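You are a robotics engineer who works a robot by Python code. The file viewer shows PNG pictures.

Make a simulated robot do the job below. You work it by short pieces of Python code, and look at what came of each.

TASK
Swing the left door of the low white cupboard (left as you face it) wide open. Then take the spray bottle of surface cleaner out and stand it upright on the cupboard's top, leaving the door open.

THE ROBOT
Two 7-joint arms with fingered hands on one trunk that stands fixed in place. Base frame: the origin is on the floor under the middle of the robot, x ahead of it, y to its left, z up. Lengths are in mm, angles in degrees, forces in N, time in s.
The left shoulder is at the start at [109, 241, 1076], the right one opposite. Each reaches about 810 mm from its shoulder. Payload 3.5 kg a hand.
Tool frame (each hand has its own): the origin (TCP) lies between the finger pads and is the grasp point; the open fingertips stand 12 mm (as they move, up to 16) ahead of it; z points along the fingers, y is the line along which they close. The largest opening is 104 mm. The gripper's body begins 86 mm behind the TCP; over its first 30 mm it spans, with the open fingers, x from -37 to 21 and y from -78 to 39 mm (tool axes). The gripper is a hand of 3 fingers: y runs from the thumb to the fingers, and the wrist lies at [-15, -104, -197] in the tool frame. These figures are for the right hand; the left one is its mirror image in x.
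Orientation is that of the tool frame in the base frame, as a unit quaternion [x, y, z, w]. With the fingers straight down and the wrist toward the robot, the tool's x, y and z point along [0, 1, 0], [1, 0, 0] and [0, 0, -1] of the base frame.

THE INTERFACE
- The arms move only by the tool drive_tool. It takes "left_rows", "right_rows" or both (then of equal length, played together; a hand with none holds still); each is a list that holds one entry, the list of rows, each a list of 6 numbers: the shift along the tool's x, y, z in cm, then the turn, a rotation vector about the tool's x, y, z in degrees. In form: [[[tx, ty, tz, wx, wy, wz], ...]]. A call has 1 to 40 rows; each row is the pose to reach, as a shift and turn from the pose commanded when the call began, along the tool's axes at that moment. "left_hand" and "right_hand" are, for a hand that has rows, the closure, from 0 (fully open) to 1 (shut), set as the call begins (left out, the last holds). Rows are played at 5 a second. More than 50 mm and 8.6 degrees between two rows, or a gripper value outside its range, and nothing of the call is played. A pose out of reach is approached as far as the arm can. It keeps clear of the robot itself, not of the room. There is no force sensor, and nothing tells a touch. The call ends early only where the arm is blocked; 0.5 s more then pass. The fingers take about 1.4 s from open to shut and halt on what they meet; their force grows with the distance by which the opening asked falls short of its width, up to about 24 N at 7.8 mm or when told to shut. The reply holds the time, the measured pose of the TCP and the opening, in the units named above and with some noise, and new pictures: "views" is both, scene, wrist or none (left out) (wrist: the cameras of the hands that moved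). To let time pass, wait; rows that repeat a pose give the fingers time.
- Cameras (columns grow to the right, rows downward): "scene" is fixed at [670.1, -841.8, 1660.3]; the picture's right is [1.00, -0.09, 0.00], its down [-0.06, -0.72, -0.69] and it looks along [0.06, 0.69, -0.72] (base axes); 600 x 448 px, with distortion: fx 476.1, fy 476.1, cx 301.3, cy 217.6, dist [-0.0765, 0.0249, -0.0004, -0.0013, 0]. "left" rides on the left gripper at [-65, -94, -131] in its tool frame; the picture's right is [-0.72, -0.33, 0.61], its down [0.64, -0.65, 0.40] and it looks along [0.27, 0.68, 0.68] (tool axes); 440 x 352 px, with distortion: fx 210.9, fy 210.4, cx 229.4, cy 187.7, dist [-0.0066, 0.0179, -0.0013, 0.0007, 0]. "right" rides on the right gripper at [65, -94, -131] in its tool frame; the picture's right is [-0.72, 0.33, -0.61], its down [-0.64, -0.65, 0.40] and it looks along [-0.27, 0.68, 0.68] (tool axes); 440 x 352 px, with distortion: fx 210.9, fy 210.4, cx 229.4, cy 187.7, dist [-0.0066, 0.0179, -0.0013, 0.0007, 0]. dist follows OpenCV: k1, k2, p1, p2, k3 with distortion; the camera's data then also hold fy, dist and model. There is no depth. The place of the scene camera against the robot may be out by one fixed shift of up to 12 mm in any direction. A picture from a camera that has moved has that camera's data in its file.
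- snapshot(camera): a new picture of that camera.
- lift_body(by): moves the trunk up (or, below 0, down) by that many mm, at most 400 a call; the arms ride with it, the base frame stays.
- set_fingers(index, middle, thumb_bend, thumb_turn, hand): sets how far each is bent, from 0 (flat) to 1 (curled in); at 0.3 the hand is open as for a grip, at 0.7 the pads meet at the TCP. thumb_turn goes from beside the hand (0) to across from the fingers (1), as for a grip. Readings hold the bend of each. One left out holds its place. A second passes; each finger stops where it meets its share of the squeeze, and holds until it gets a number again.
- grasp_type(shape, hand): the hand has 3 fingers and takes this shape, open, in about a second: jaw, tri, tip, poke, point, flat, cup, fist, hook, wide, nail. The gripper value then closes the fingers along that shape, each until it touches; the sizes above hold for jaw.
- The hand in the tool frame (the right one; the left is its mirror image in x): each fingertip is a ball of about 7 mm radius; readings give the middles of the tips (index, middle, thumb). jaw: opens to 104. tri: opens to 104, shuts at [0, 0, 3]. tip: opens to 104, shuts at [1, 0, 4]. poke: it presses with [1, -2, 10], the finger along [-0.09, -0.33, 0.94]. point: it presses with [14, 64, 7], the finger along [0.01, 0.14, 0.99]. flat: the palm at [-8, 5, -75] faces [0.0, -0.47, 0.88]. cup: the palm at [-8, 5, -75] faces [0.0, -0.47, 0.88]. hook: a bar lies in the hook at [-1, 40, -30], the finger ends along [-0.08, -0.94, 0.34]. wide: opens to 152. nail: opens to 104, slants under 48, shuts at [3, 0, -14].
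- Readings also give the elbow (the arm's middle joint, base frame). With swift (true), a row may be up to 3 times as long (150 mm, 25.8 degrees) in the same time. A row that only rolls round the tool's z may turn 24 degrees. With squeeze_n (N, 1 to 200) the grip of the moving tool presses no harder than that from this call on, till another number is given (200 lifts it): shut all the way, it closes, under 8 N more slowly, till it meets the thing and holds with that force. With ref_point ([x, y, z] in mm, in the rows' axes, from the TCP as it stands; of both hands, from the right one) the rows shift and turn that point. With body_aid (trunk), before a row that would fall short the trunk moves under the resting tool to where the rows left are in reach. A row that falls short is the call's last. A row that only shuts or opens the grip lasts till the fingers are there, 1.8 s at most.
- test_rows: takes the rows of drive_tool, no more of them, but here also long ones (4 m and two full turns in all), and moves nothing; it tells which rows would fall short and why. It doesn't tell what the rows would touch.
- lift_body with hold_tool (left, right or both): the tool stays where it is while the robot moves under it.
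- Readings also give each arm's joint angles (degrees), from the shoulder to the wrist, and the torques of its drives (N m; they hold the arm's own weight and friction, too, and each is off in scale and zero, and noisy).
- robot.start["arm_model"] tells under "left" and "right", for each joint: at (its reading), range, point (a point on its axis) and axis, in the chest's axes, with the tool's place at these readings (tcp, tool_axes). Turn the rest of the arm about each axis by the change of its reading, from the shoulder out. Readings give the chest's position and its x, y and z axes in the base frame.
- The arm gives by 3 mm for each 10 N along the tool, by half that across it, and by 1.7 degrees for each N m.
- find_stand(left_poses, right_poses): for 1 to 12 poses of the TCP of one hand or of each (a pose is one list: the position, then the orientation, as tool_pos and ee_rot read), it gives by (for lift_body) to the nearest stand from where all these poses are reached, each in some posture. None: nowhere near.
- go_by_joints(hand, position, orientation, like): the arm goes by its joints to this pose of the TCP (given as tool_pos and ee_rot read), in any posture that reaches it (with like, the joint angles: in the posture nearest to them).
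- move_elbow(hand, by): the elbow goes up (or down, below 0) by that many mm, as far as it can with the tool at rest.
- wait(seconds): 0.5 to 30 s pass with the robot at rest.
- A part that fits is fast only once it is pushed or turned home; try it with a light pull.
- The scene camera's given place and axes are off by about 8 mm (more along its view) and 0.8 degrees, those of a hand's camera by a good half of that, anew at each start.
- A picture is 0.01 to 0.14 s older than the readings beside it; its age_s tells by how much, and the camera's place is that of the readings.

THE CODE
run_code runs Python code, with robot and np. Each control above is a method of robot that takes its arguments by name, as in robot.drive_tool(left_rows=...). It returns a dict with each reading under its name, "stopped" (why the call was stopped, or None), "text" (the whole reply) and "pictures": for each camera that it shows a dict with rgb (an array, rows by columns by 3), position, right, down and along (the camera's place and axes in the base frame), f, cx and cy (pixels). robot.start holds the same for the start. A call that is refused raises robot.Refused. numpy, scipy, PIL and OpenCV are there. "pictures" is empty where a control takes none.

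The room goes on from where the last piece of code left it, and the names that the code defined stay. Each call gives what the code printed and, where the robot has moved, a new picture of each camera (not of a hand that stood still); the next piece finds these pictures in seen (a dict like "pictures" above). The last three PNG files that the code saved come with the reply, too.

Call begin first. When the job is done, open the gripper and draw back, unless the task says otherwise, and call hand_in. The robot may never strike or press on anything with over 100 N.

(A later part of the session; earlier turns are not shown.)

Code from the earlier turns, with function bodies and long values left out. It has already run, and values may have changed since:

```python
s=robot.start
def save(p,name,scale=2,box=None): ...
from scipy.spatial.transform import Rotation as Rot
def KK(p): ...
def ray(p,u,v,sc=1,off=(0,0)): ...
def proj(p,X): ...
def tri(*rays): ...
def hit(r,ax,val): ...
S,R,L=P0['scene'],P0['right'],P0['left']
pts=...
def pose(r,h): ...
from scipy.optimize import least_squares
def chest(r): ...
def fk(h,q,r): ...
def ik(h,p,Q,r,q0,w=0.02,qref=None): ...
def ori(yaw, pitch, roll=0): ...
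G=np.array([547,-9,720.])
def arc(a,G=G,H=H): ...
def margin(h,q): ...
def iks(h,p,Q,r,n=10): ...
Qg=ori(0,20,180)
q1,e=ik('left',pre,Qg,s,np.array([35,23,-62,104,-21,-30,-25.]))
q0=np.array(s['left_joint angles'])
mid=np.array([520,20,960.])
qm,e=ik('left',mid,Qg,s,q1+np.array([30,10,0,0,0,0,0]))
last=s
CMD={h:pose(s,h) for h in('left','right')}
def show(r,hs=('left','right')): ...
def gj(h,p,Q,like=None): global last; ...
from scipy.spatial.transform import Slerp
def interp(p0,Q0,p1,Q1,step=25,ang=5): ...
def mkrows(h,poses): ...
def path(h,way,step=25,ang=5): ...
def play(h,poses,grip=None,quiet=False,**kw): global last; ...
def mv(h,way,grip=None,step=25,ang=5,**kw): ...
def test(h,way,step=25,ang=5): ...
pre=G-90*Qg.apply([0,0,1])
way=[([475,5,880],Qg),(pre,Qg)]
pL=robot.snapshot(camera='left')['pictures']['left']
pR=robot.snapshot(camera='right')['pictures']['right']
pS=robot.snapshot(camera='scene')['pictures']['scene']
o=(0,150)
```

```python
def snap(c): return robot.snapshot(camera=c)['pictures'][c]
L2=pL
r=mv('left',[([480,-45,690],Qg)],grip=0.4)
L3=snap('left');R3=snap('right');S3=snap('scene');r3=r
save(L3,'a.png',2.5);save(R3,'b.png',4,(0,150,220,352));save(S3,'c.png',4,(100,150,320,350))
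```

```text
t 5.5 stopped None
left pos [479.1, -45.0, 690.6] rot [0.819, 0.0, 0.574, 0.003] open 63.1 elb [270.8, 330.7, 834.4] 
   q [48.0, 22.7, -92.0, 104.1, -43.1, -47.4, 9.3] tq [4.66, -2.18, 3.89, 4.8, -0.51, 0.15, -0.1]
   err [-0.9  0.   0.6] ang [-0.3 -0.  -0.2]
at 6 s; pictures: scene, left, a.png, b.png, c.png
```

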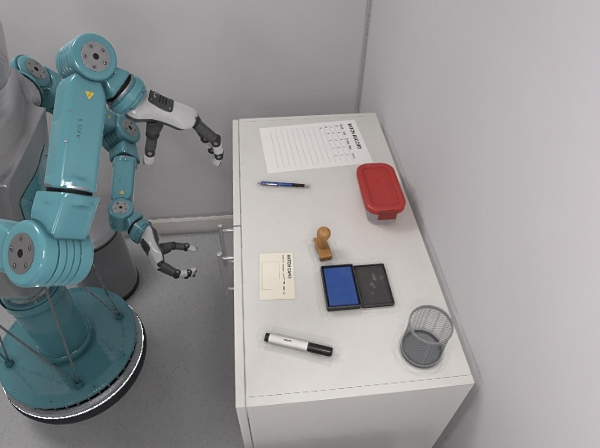

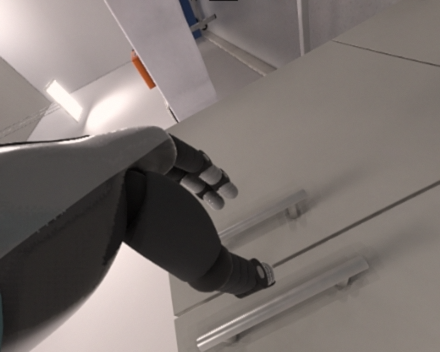

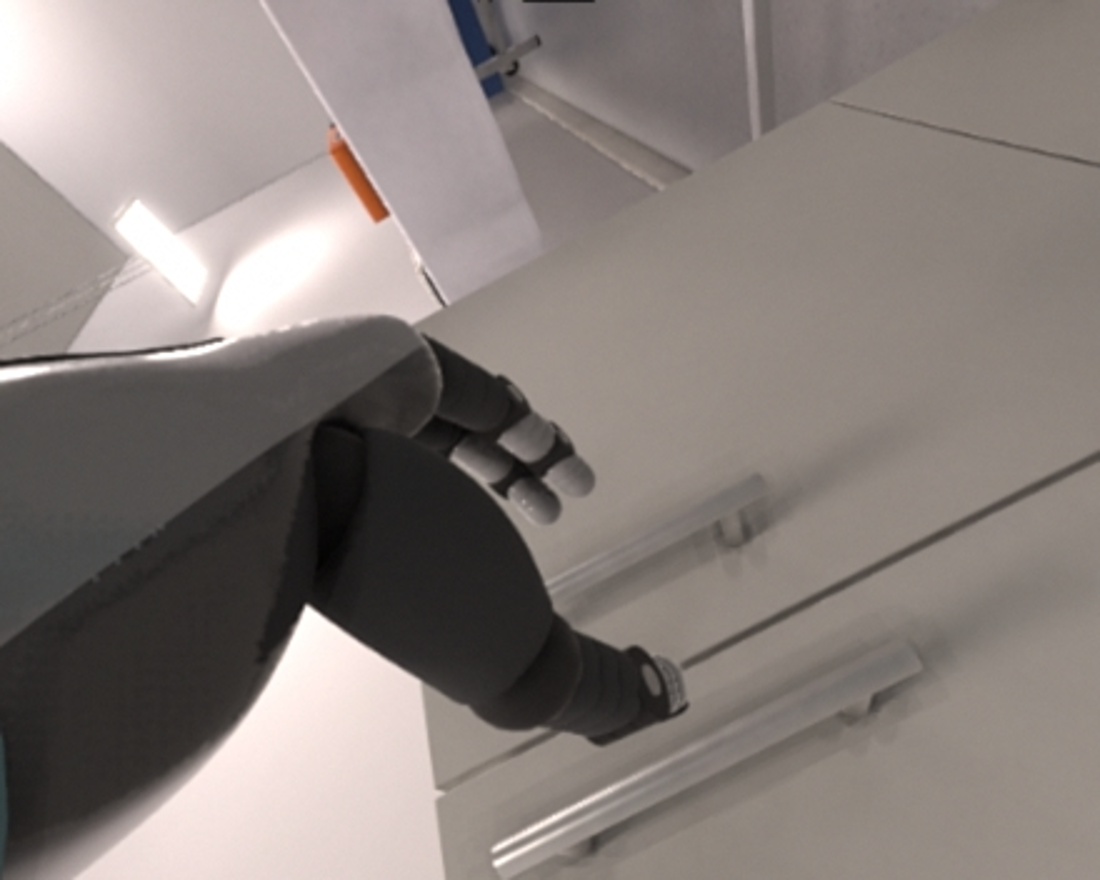

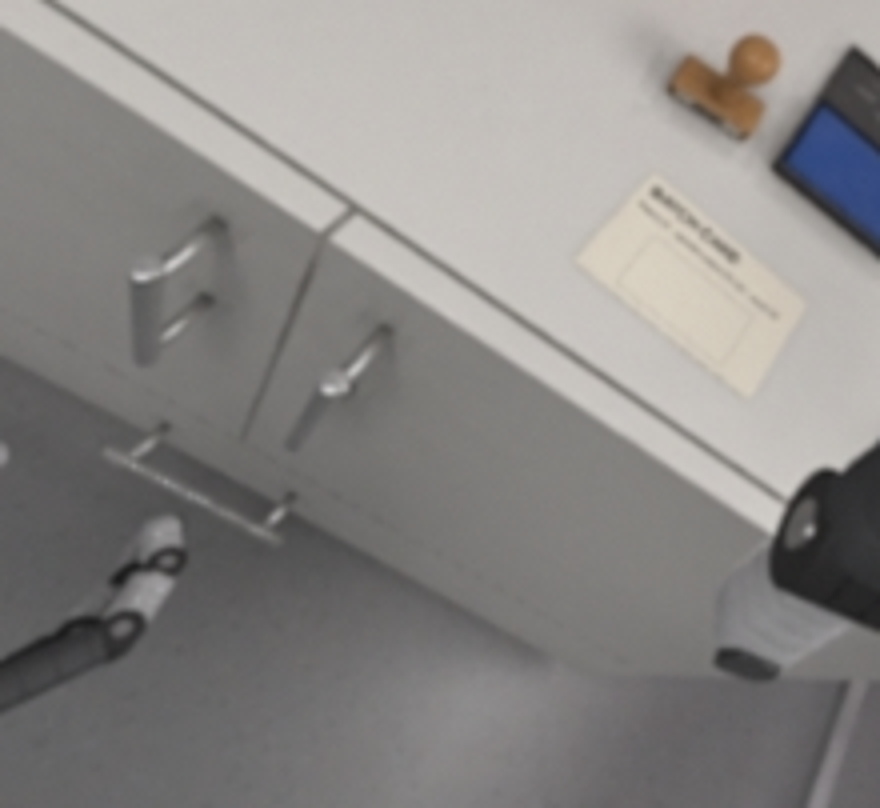

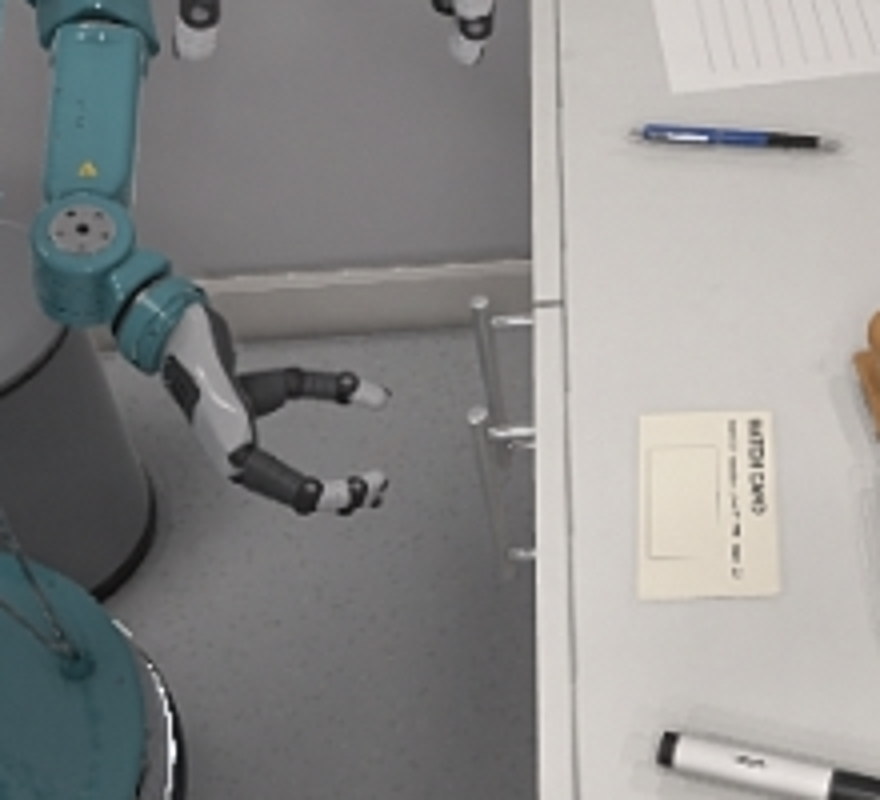

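```python
import os;print(os.listdir('.'))
def px(u,v,sc=2.5,off=(0,0)): return np.array([(u+0.5)/sc-0.5+off[0],(v+0.5)/sc-0.5+off[1]])
def corr(p,d):
    q=dict(p);M=np.array([p['right'],p['down'],p['along']]).T
    q['position']=np.array(p['position'])+M@d[:3]
    M2=M@Rot.from_rotvec(np.radians(d[3:])).as_matrix()
    q['right'],q['down'],q['along']=M2.T;return q
so=(100,150)
obs=[]
def add(name,cam,p,uv): obs.append((name,cam,p,uv))
for k,v in pts.items():
    if k in('hL','hR','gap'): continue
    for p,u,w in v: add(k,'scene' if p is S else 'right' if p is R else 'left',p,px(u,w))
add('FR','left',L2,px(431,316))
add('hLtop','scene',S,px(479,301,4,so));add('hLtop','right',R,px(145,269,4,o));add('hLtop','left',L3,px(498,864))
add('hRtop','scene',S,px(477,414,4,so));add('hRtop','right',R,px(334,383,4,o));add('hRtop','left',L2,px(555,541))
add('hLbot','right',R,px(146,358,4,o));add('hLbot','left',L2,px(975,533));add('hLbot','left',L3,px(914,655))
add('hRbot','right',R,px(294,445,4,o));add('hRbot','left',L2,px(827,410));add('hRbot','left',L3,px(763,484));add('hRbot','scene',S,px(506,574,4,so))
add('gap','scene',S,px(535,303,4,so));add('gap','right',R,px(324,236,4,o));add('gap','left',L3,px(438,792))
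add('hLlp','right',R,px(206,300,4,o));add('hLlp','left',L2,px(913,591))
add('hRtp','right',R,px(387,330,4,o));add('hRtp','left',L2,px(606,560))
add('dbR','left',L2,px(862,87));add('dbR','left',L3,px(833,101))
known=[]
def tips(r,h): p,Q=pose(r,h);return p+Q.apply(r[h+'_fingertips'])
known+=[('scene',S,tips(s,'left')[2],px(394,147)),('scene',S,tips(s,'right')[2],px(372,403)),('scene',S3,tips(r3,'left')[2],px(381,396,4,so)),
('left',L3,tips(r3,'left')[0],px(577,478)),('left',L3,tips(r3,'left')[1],px(541,506)),('right',R3,tips(r3,'left')[1],px(165,533,4,o))]
names=sorted({n for n,*_ in obs});cams=['scene','left','right']
def init(n):
    return tri(*[ray(p,*uv) for m,c,p,uv in obs if m==n])[0]
x0=np.r_[np.zeros(18),np.concatenate([init(n) for n in names])]
def res(x):
    D={c:x[6*i:6*i+6] for i,c in enumerate(cams)};X=dict(zip(names,x[18:].reshape(-1,3)))
    e=[(proj(corr(p,D[c]),X[n])[0]-uv)/0.7 for n,c,p,uv in obs]
    e+=[(proj(corr(p,D[c]),Xk)[0]-uv)/1.2 for c,p,Xk,uv in known]
    e+=[D['scene']/[9,9,10,.6,.6,.6],D['left']/[3,3,3,.35,.35,.35],D['right']/[3,3,3,.35,.35,.35]]
    return np.concatenate(e)
sol=least_squares(res,x0,loss='soft_l1')
DD={c:sol.x[6*i:6*i+6] for i,c in enumerate(cams)};XX=dict(zip(names,sol.x[18:].reshape(-1,3)))
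print(DD);
for n in names: print(n,XX[n])
print(res(sol.x).round(1))
```

```text
['now.json', '.link', '.new', 'a.png', '.mark', 'c.png', '.shown', 'printed.txt', 'pics', 'b.png']
{'scene': array([ 1.3, -1.7, -6.6,  0. ,  1. , -0.1]), 'left': array([-5.3,  2.4,  2.8, -0.2,  0.1, -0.1]), 'right': array([0.1, 0.8, 0.4, 0.1, 0.1, 0.3])}
BL [1043.   400.6  820.8]
FL [596.3 394.8 823.3]
FR [ 600.  -494.9  817.8]
card [ 658.6 -143.8  824. ]
card2 [ 653.2 -269.9  823.3]
dbR [ 612.5 -518.1  257.6]
gap [598.4 -46.7 816.6]
hLbot [559.8   0.3 604.2]
hLlp [595.8  -0.  627.7]
hLtop [558.8   0.3 775.5]
hRbot [559.  -93.5 606.5]
hRtop [557.7 -95.3 775.5]
hRtp [596.2 -94.8 756. ]
pap1 [691.6 136.5 824.7]
pap2 [985.4 158.8 821.4]
pap3 [675.4 343.8 821.9]
penb [661.   93.1 829.5]
pent [798.1  69.4 828.3]
[-0.9 -0.3  0.5  0.1 -0.3  0.3  0.4 -0.6  0.2 -0.1  0.7  0.5  0.9 -0.3 -0.5  0.5  0.1 -0.3  0.  -0.1  0.1  0.  -0.4  0.5 -0.4 -0.2  0.1 -0.1  0.1
  0.1 -0.4  0.1  0.1 -0.5  0.  -0.1  0.1  0.   0.3 -0.2 -0.1  0.3  0.7 -0.4 -0.1  1.1  0.1  0.   0.1 -0.4 -0.7 -1.  -0.  -0.6 -0.8  0.3  0.5  1.
  0.3  1.7  0.1 -0.4 -0.1 -1.2  0.   0.6  0.2 -0.8  0.5 -1.3 -0.5  0.4 -0.2 -0.1  0.4  1.  -0.2 -0.2 -0.2  0.1 -0.2 -0.6 -0.1 -0.3  0.2  0.9  0.1
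  0.5 -0.3 -0.6  0.3  0.6  0.7  0.4 -0.3  0.2 -0.4  1.4 -0.4 -0.1 -0.   0.4 -0.1  0.   0.1 -0.2 -0.7  0.1  1.7 -0.1 -1.8  0.8  0.9 -0.6  0.3 -0.1
  0.   0.3  0.1  0.4  0.3  0.8]
at 6 s; pictures: none, as the robot has not moved
```

```python
_snap=snap
def snap(c): return corr(robot.snapshot(camera=c)['pictures'][c],DD[c])
G=np.array([563,0,705.])
zt=Qg.apply([0,0,1])
r=mv('left',[(G-70*zt,Qg)],grip=0.4,quiet=True)
r=mv('left',[(G,Qg)],step=12)
a=snap('left');b=snap('right');c=snap('scene')
save(a,'a.png',2.5);save(b,'b.png',4,(0,150,220,352));save(c,'c.png',4,(100,150,320,350))
```

```text
err [ 0.2 -0.5  1.2] ang [-0.2 -0.  -0.1]
t 8.2 stopped None
left pos [563.9, 1.2, 704.7] rot [0.819, 0.0, 0.574, 0.002] open 63.1 elb [292.7, 356.4, 869.3] 
   q [55.5, 28.3, -87.1, 98.8, -36.8, -34.9, 12.1] tq [6.25, -2.03, 4.79, 3.63, -0.36, -0.1, -0.16]
   err [ 0.9  1.2 -0.3] ang [-0.2 -0.  -0.1]
at 8 s; pictures: scene, left, a.png, b.png, c.png
```

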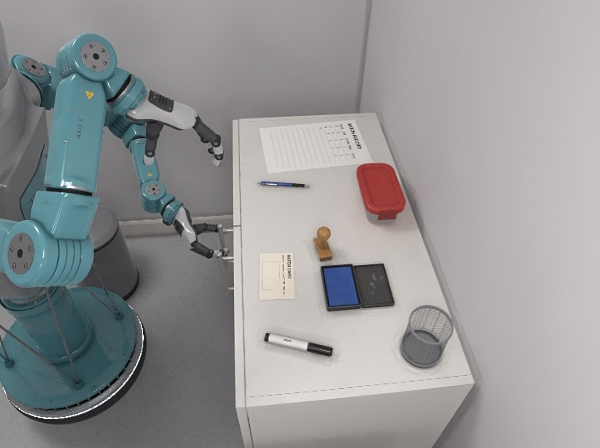

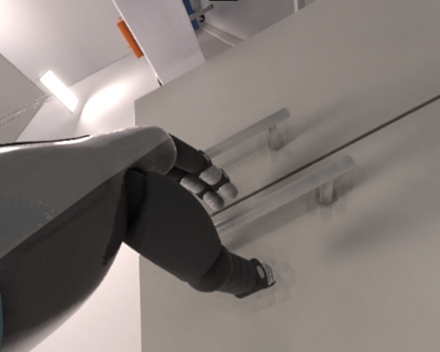

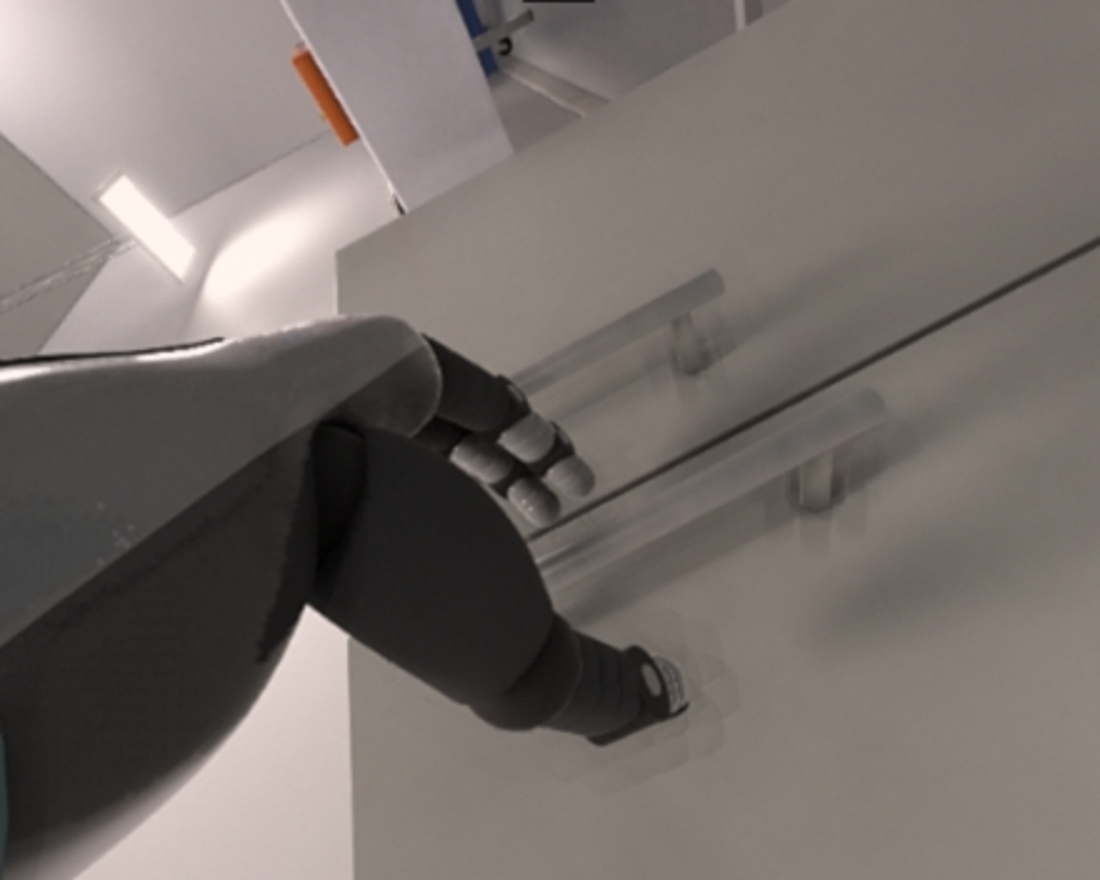

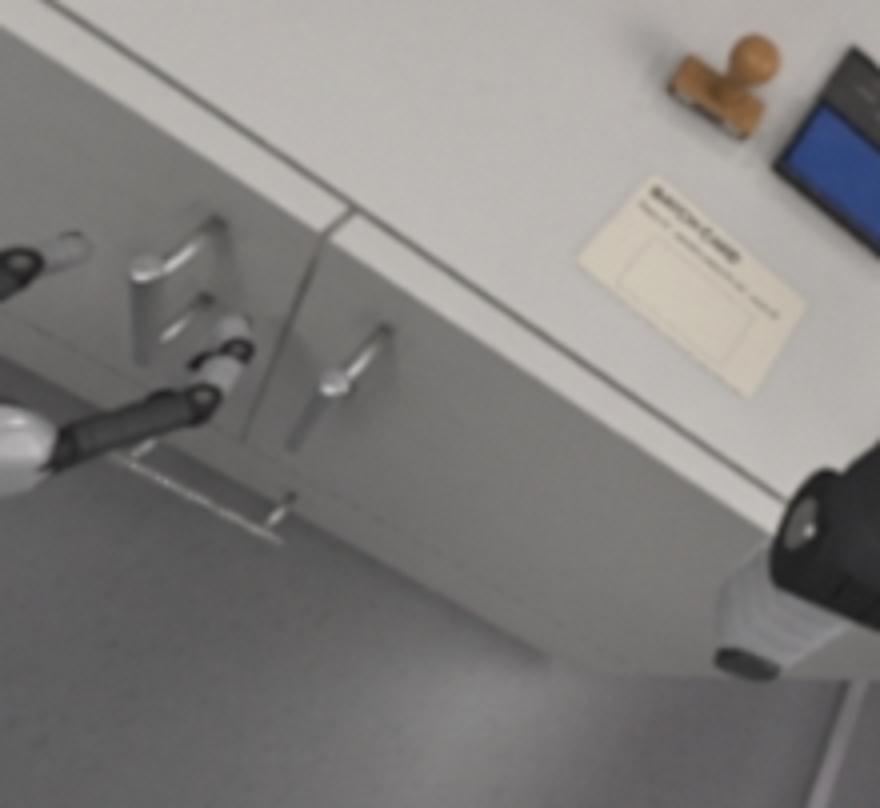

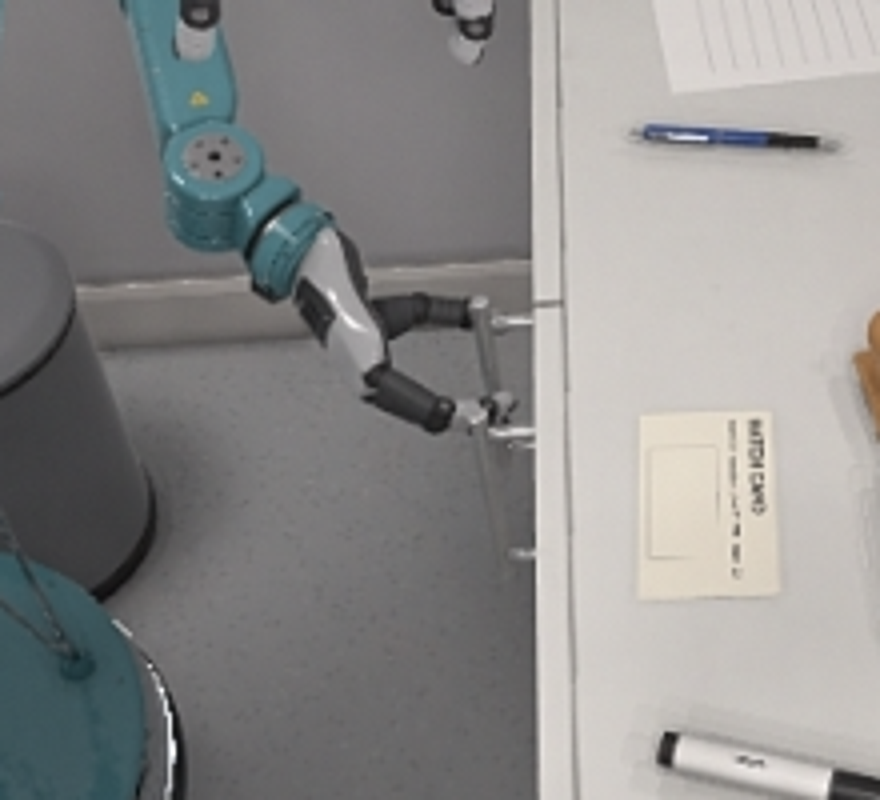

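```python
G=np.array([566,0,704.])
r=mv('left',[(G,Qg)],quiet=True)
r=play('left',[CMD['left']]*3,grip=1.0)
print(r['left_fingertips'],r['left_bend'])
a=snap('left');b=snap('right');c=snap('scene')
save(a,'a.png',2.5);save(b,'b.png',4,(0,150,220,352))
```

```text
err [ 0.2  0.7 -0.8] ang [-0.2  0.  -0.1]
t 11.9 stopped None
left pos [568.0, 1.1, 703.8] rot [0.818, 0.003, 0.575, 0.001] open 0.2 elb [294.6, 355.2, 865.0] 
   q [55.7, 27.9, -86.7, 97.7, -37.0, -34.2, 12.5] tq [4.74, -1.71, 2.78, 4.67, -0.1, 0.75, -0.04]
   err [ 2.   1.1 -0.2] ang [-0.3 -0.2  0.2]
[[-9.8, 7.9, 2.7], [9.9, -1.7, 0.4], [-2.4, -1.1, 1.2]] [0.7, 0.73, 0.73, 1.0]
at 12 s; pictures: scene, left, a.png, b.png
```

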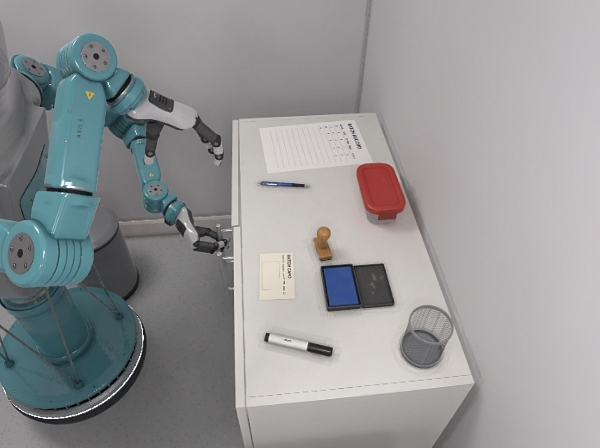

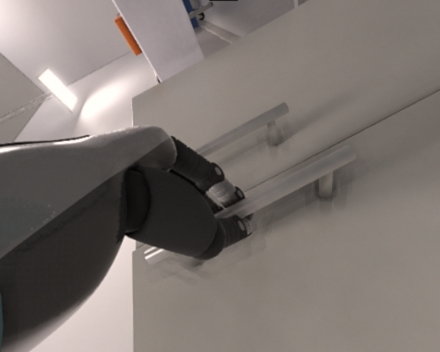

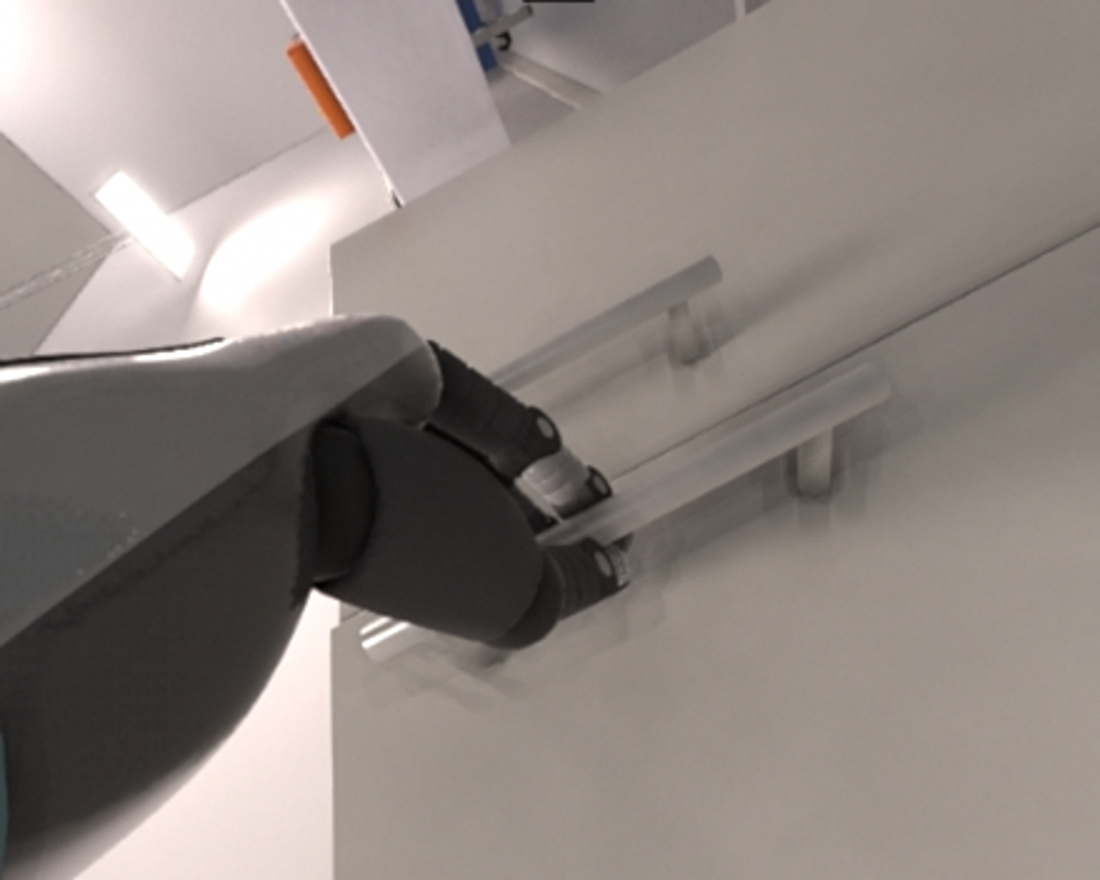

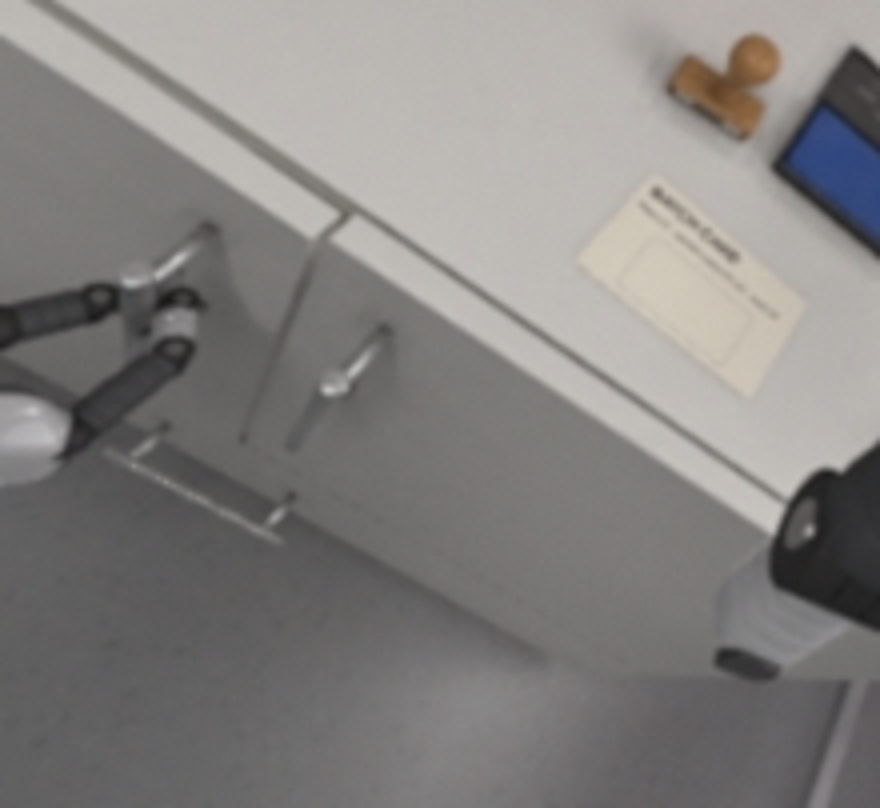

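```python
H=np.array([606,392,0.]);B0=np.array([559,0,704.])
def doorpose(a,k=0.7):
    bar=H+Rot.from_euler('z',-a,degrees=True).apply(B0-H)
    yaw=-k*(a-1)
    return bar+Rot.from_euler('z',yaw,degrees=True).apply([14,0,0]),ori(yaw,20,180)
print(doorpose(1)[0])
ps=[doorpose(a) for a in np.arange(2,55,2.)]
print(robot.test_rows(left_rows=[mkrows('left',ps)])['text'])
r=play('left',[doorpose(a) for a in (1.5,2.5,4,5.5,7,9,11,13,14.5,15)])
print(r['left_fingertips'],r['left_bend'])
b=snap('right');save(b,'b.png',2.5)
```

```text
[566.2   0.9 704. ]
every row is in reach
left fingertips at the last pose, as now bent (base frame): [[268.0, 186.0, 695.0], [277.0, 189.0, 713.0], [273.0, 192.0, 702.0]]
t 14.3 stopped None
left pos [473.7, 22.6, 702.6] rot [0.816, -0.069, 0.572, 0.048] open 0.2 elb [254.4, 415.7, 873.7] 
   q [50.6, 40.6, -91.3, 114.0, -45.7, -31.5, 13.3] tq [4.05, -0.68, 4.26, 4.86, -0.55, 0.54, -0.05]
   err [ 0.8 -0.5 -1.4] ang [ 0.  -0.1  0.2]
[[-8.0, 6.0, 3.9], [11.3, -3.1, -0.2], [-0.2, 2.7, -0.8]] [0.71, 0.73, 0.76, 1.0]
at 14 s; pictures: scene, left, b.png
```

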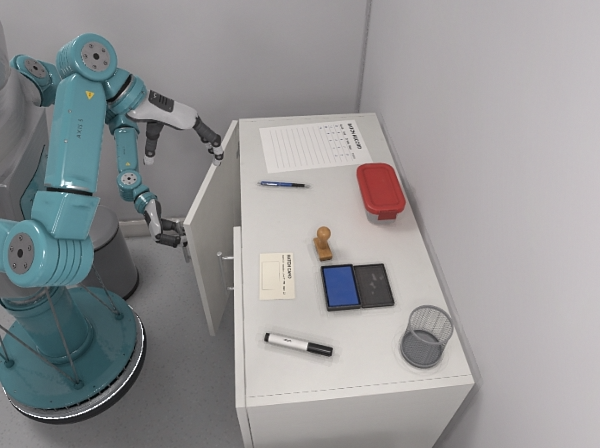

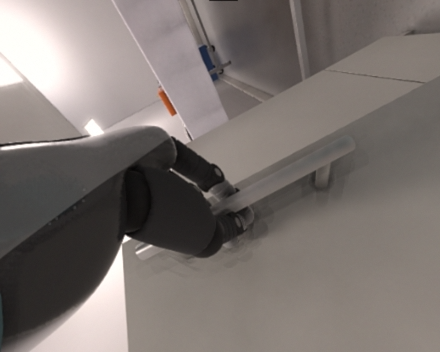

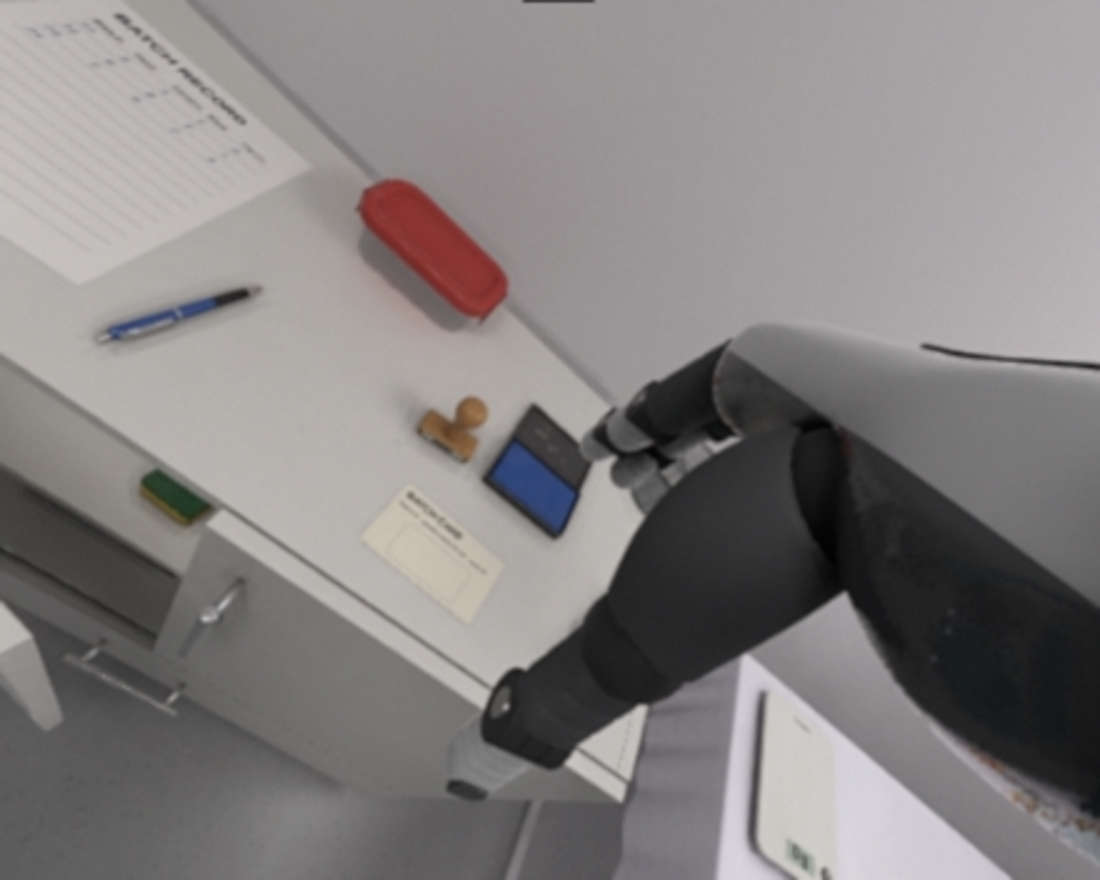

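```python
Sc=corr(S,DD['scene'])
for n,(u,v) in {'skirt1':(310,592),'skirt2':(578,577),'binbase':(347,690),'binbase2':(310,752),'base':(365,860),'base2':(170,1060)}.items():
    print(n,hit(ray(Sc,u,v,2.5),2,0))
r=play('left',[doorpose(a) for a in list(np.arange(17,44,2.))+[44.5,45]])
print(r['left_fingertips'],r['left_bend'])
c=snap('scene');save(c,'c.png',3,(0,50,320,400))
```

```text
skirt1 [ 13.8 698.4   0. ]
skirt2 [515.6 693.3   0. ]
binbase [113.9 460.5   0. ]
binbase2 [ 68.7 334.7   0. ]
base [184.5 123.6   0. ]
base2 [ -52.4 -170.6    0. ]
t 18.0 stopped None
left pos [307.2, 140.3, 704.5] rot [0.789, -0.219, 0.554, 0.15] open 0.2 elb [160.7, 521.6, 975.9] 
   q [45.1, 73.7, -103.6, 125.8, -131.3, -23.5, 80.5] tq [1.33, 3.39, 1.39, 4.59, -0.11, -0.61, -0.04]
   err [-0.4 -0.6  0.5] ang [ 0.3 -0.2  0. ]
[[-5.6, 1.3, 0.8], [9.7, -5.6, -0.5], [0.4, 9.9, -2.9]] [0.72, 0.74, 0.75, 1.0]
at 18 s; pictures: scene, left, c.png
```

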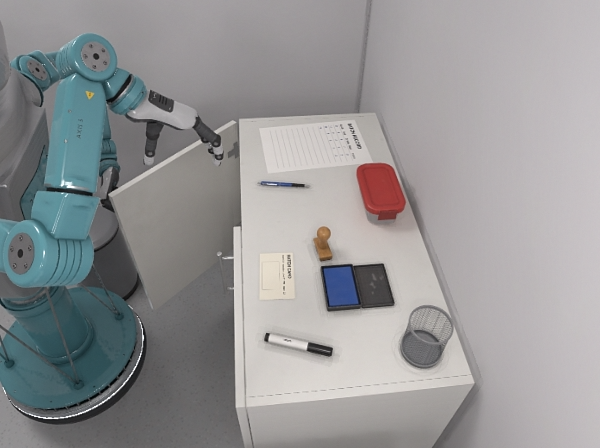

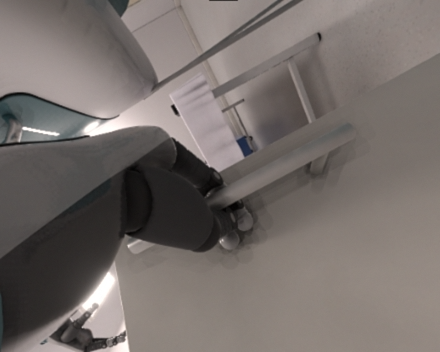

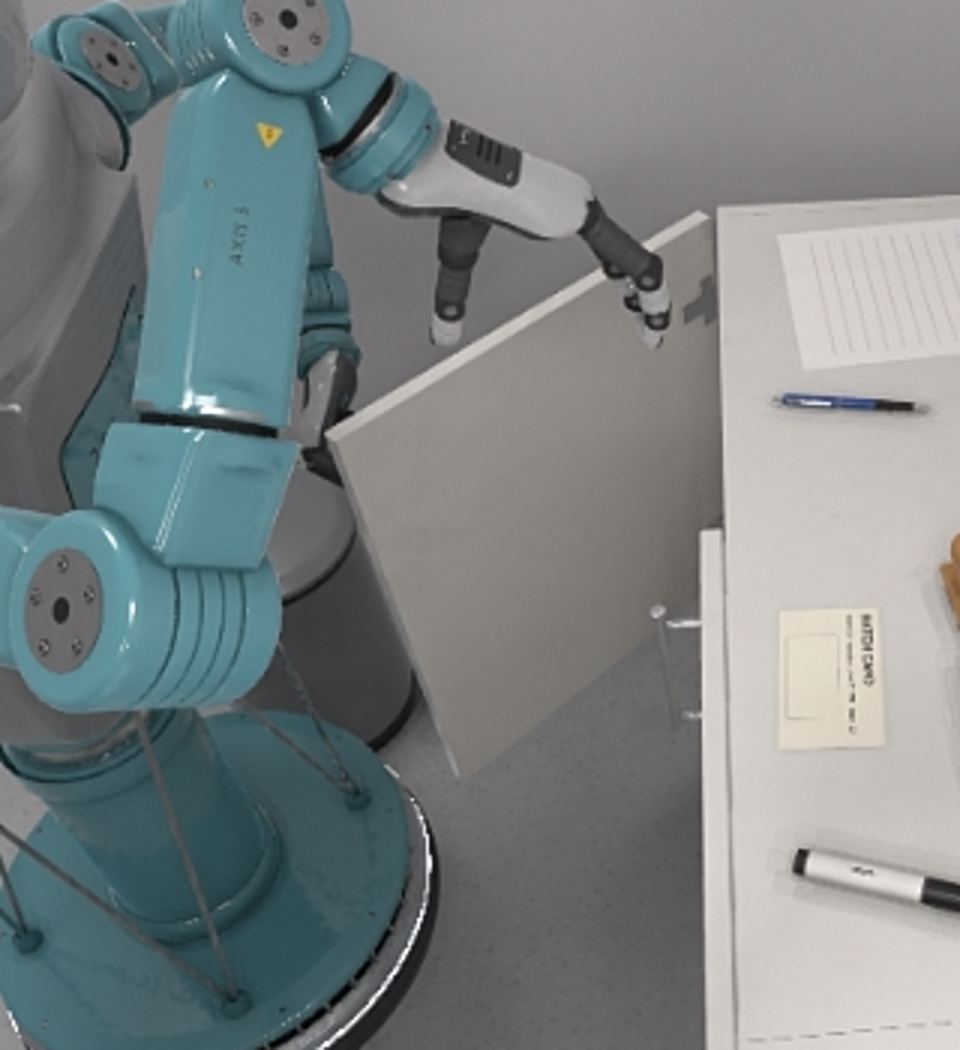

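```python
of=(0,50)
cs={n:hit(ray(c,u,v,3,of),2,820) for n,(u,v) in {'free_out':(326,433),'free_in':(337,441),'h_out':(697,211),'h_in':(710,217),'carc':(718,208),'rdoor':(701,531)}.items()}
for k,v in cs.items():print(k,v)
d=cs['free_out']-cs['h_out'];print(np.degrees(np.arctan2(-d[0],-d[1])),np.linalg.norm(d))
print('bottom',hit(ray(c,459,779,3,of),1,cs['free_in'][1]))
print('closed',hit(ray(Sc,582,300,2.5),2,820),hit(ray(Sc,583,565,2.5),2,820))
q=np.array(last['left_joint angles'])
for a in range(45,106,10):
    p,Q=doorpose(a);q,e=ik('left',p,Q,last,q,0.05,q);P,_=fk('left',q,last)
    print(a,p,q.round(),round(e,1),'elbow',P[3].round(),'wrist',P[5].round())
```

```text
free_out [273.7  92.5 820. ]
free_in [285.1  81.4 820. ]
h_out [594.2 397.8 820. ]
h_in [607.5 386.  820. ]
carc [615.8 401.4 820. ]
rdoor [598.  -51.8 820. ]
46.38617467771482 442.6801811918559
bottom [279.2  81.4 295.2]
closed [595.8 399.3 820. ] [596.9 -48.5 820. ]
45 [307.6 140.9 704. ] [  45.   74. -104.  126. -132.  -24.   81.] 0.0 elbow [161. 522. 977.] wrist [206. 323. 786.]
55 [269.  197.1 704. ] [  49.   83. -111.  121. -161.  -35.  105.] 0.1 elbow [ 138.  536. 1018.] wrist [191. 390. 786.]
65 [240.8 259.1 704. ] [  79.   83. -147.  109. -164.  -53.  103.] 18.2 elbow [ 147.  538. 1032.] wrist [176. 455. 767.]
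75 [223.9 324.9 704. ] [  73.   78. -147.   90. -164.  -74.  100.] 44.4 elbow [ 163.  533. 1015.] wrist [171. 532. 736.]
85 [218.6 392.7 704. ] [  66.   70. -147.   63. -164.  -98.  100.] 53.1 elbow [185. 519. 985.] wrist [195. 620. 724.]
95 [225.3 460.2 704. ] [  58.   63. -147.   35. -164. -115.  100.] 38.4 elbow [195. 503. 952.] wrist [233. 688. 745.]
105 [243.7 525.5 704. ] [  57.   63. -147.   25. -164. -115.   99.] 52.7 elbow [193. 503. 950.] wrist [246. 716. 777.]
at 18 s; pictures: none, as the robot has not moved
```

```python
H=np.array([596,398,0.])
p,Q=CMD['left'];z=Q.apply([0,0,1]);zh=z*[1,1,0];zh/=np.linalg.norm(zh)
r=play('left',[(p-zh*d,Q) for d in (2,4,6,8,8,8)],grip=0.55,quiet=True)
print(r['left_fingertips'],r['left_opening'])
way=[(p-zh*62+[0,0,5],Q)]
test('left',way,step=12)
r=mv('left',way,step=12)
c=snap('scene');save(c,'c.png',3,(0,50,320,400))
```

```text
err [-0.8 -0.7  0.8] ang [ 0.1 -0.2  0.2]
[[-5.2, 29.4, 4.3], [11.4, 30.5, 3.9], [-0.4, -31.0, 2.8]] 46.4
every row is in reach
left fingertips at the last pose, as now bent (base frame): [[241.0, 146.0, 702.0], [246.0, 143.0, 718.0], [273.0, 199.0, 708.0]]
t 21.2 stopped None
left pos [254.5, 172.0, 709.4] rot [0.789, -0.217, 0.554, 0.15] open 46.1 elb [132.5, 535.2, 1007.8] 
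   q [40.4, 80.9, -108.7, 127.4, -138.1, -31.2, 79.0] tq [0.7, 4.49, 0.87, 3.58, -0.24, -1.1, -0.09]
   err [ 0.1 -0.6  0.4] ang [ 0.1 -0.2  0.2]
at 21 s; pictures: scene, left, c.png
```

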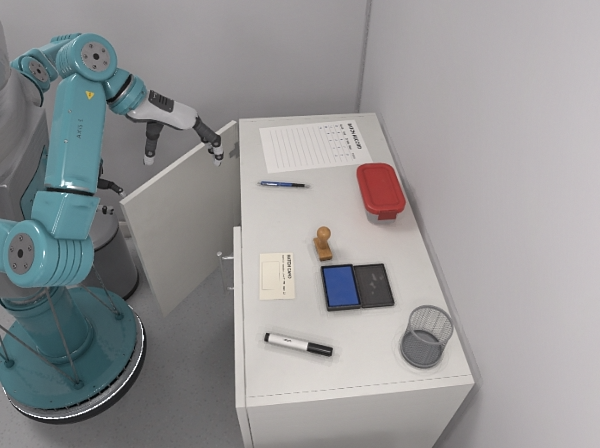

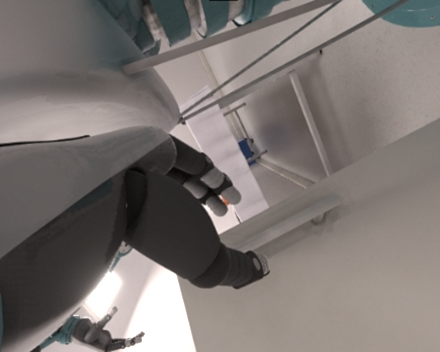

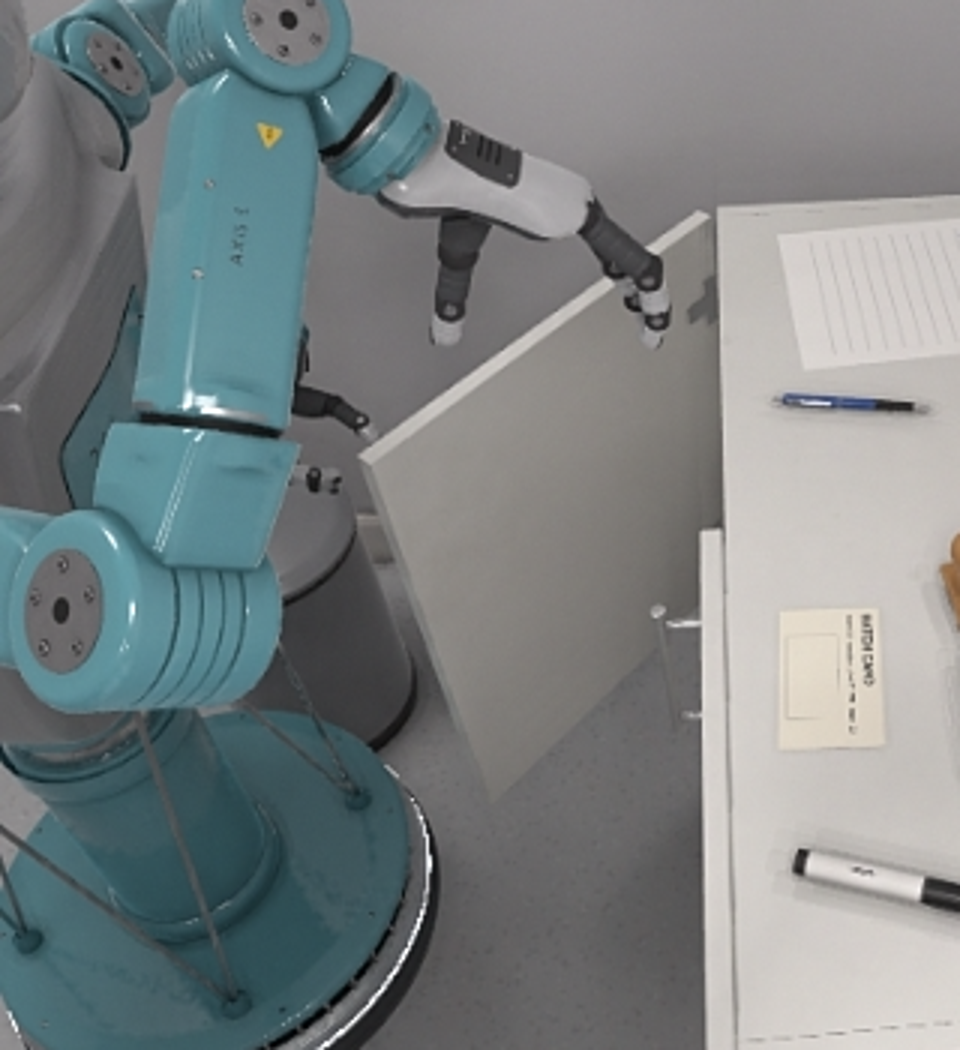

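```python
robot.wait(seconds=1.5)
c2=snap('scene')
print('diff',np.abs(c2['rgb'].astype(int)-c['rgb'])[180:330,100:200].mean(), hit(ray(c,359,458,3,of),2,820))
def lift(by,**kw):
    global last
    r=robot.lift_body(by=by,**kw);last=r
    for h in CMD: CMD[h]=pose(r,h)
    show(r);print(r['chest position'],r['chest axes'],r['trunk travel left (down, up)']);return r
r=lift(100)
c=snap('scene');save(c,'c.png',3,(0,50,320,400))
```

```text
diff 0.8839777777777778 [307.7  58.3 820. ]
t 24.6 stopped None
left pos [255.3, 172.7, 808.3] rot [0.789, -0.217, 0.554, 0.15] open 46.1 elb [102.3, 530.0, 1101.2] 
   q [31.1, 79.6, -97.8, 125.1, -143.5, -27.9, 90.0] tq [1.14, 5.09, 1.72, 4.12, 0.0, -0.94, -0.15]
right pos [538.3, -182.6, 1240.0] rot [0.707, 0.707, -0.002, -0.002] open 103.7 elb [343.2, -368.9, 1235.6] 
   q [106.8, 29.1, -48.0, 91.5, 63.2, -115.2, 46.9] tq [13.88, -2.2, 4.83, -0.19, -0.1, 0.21, 0.06]
[53.5, -0.5, 1181.1] [[0.9889, 0.0, -0.1488], [0.0, 1.0, 0.0], [0.1488, 0.0, 0.9889]] [-275.0, 479.0]
at 25 s; pictures: scene, right, left, c.png
```

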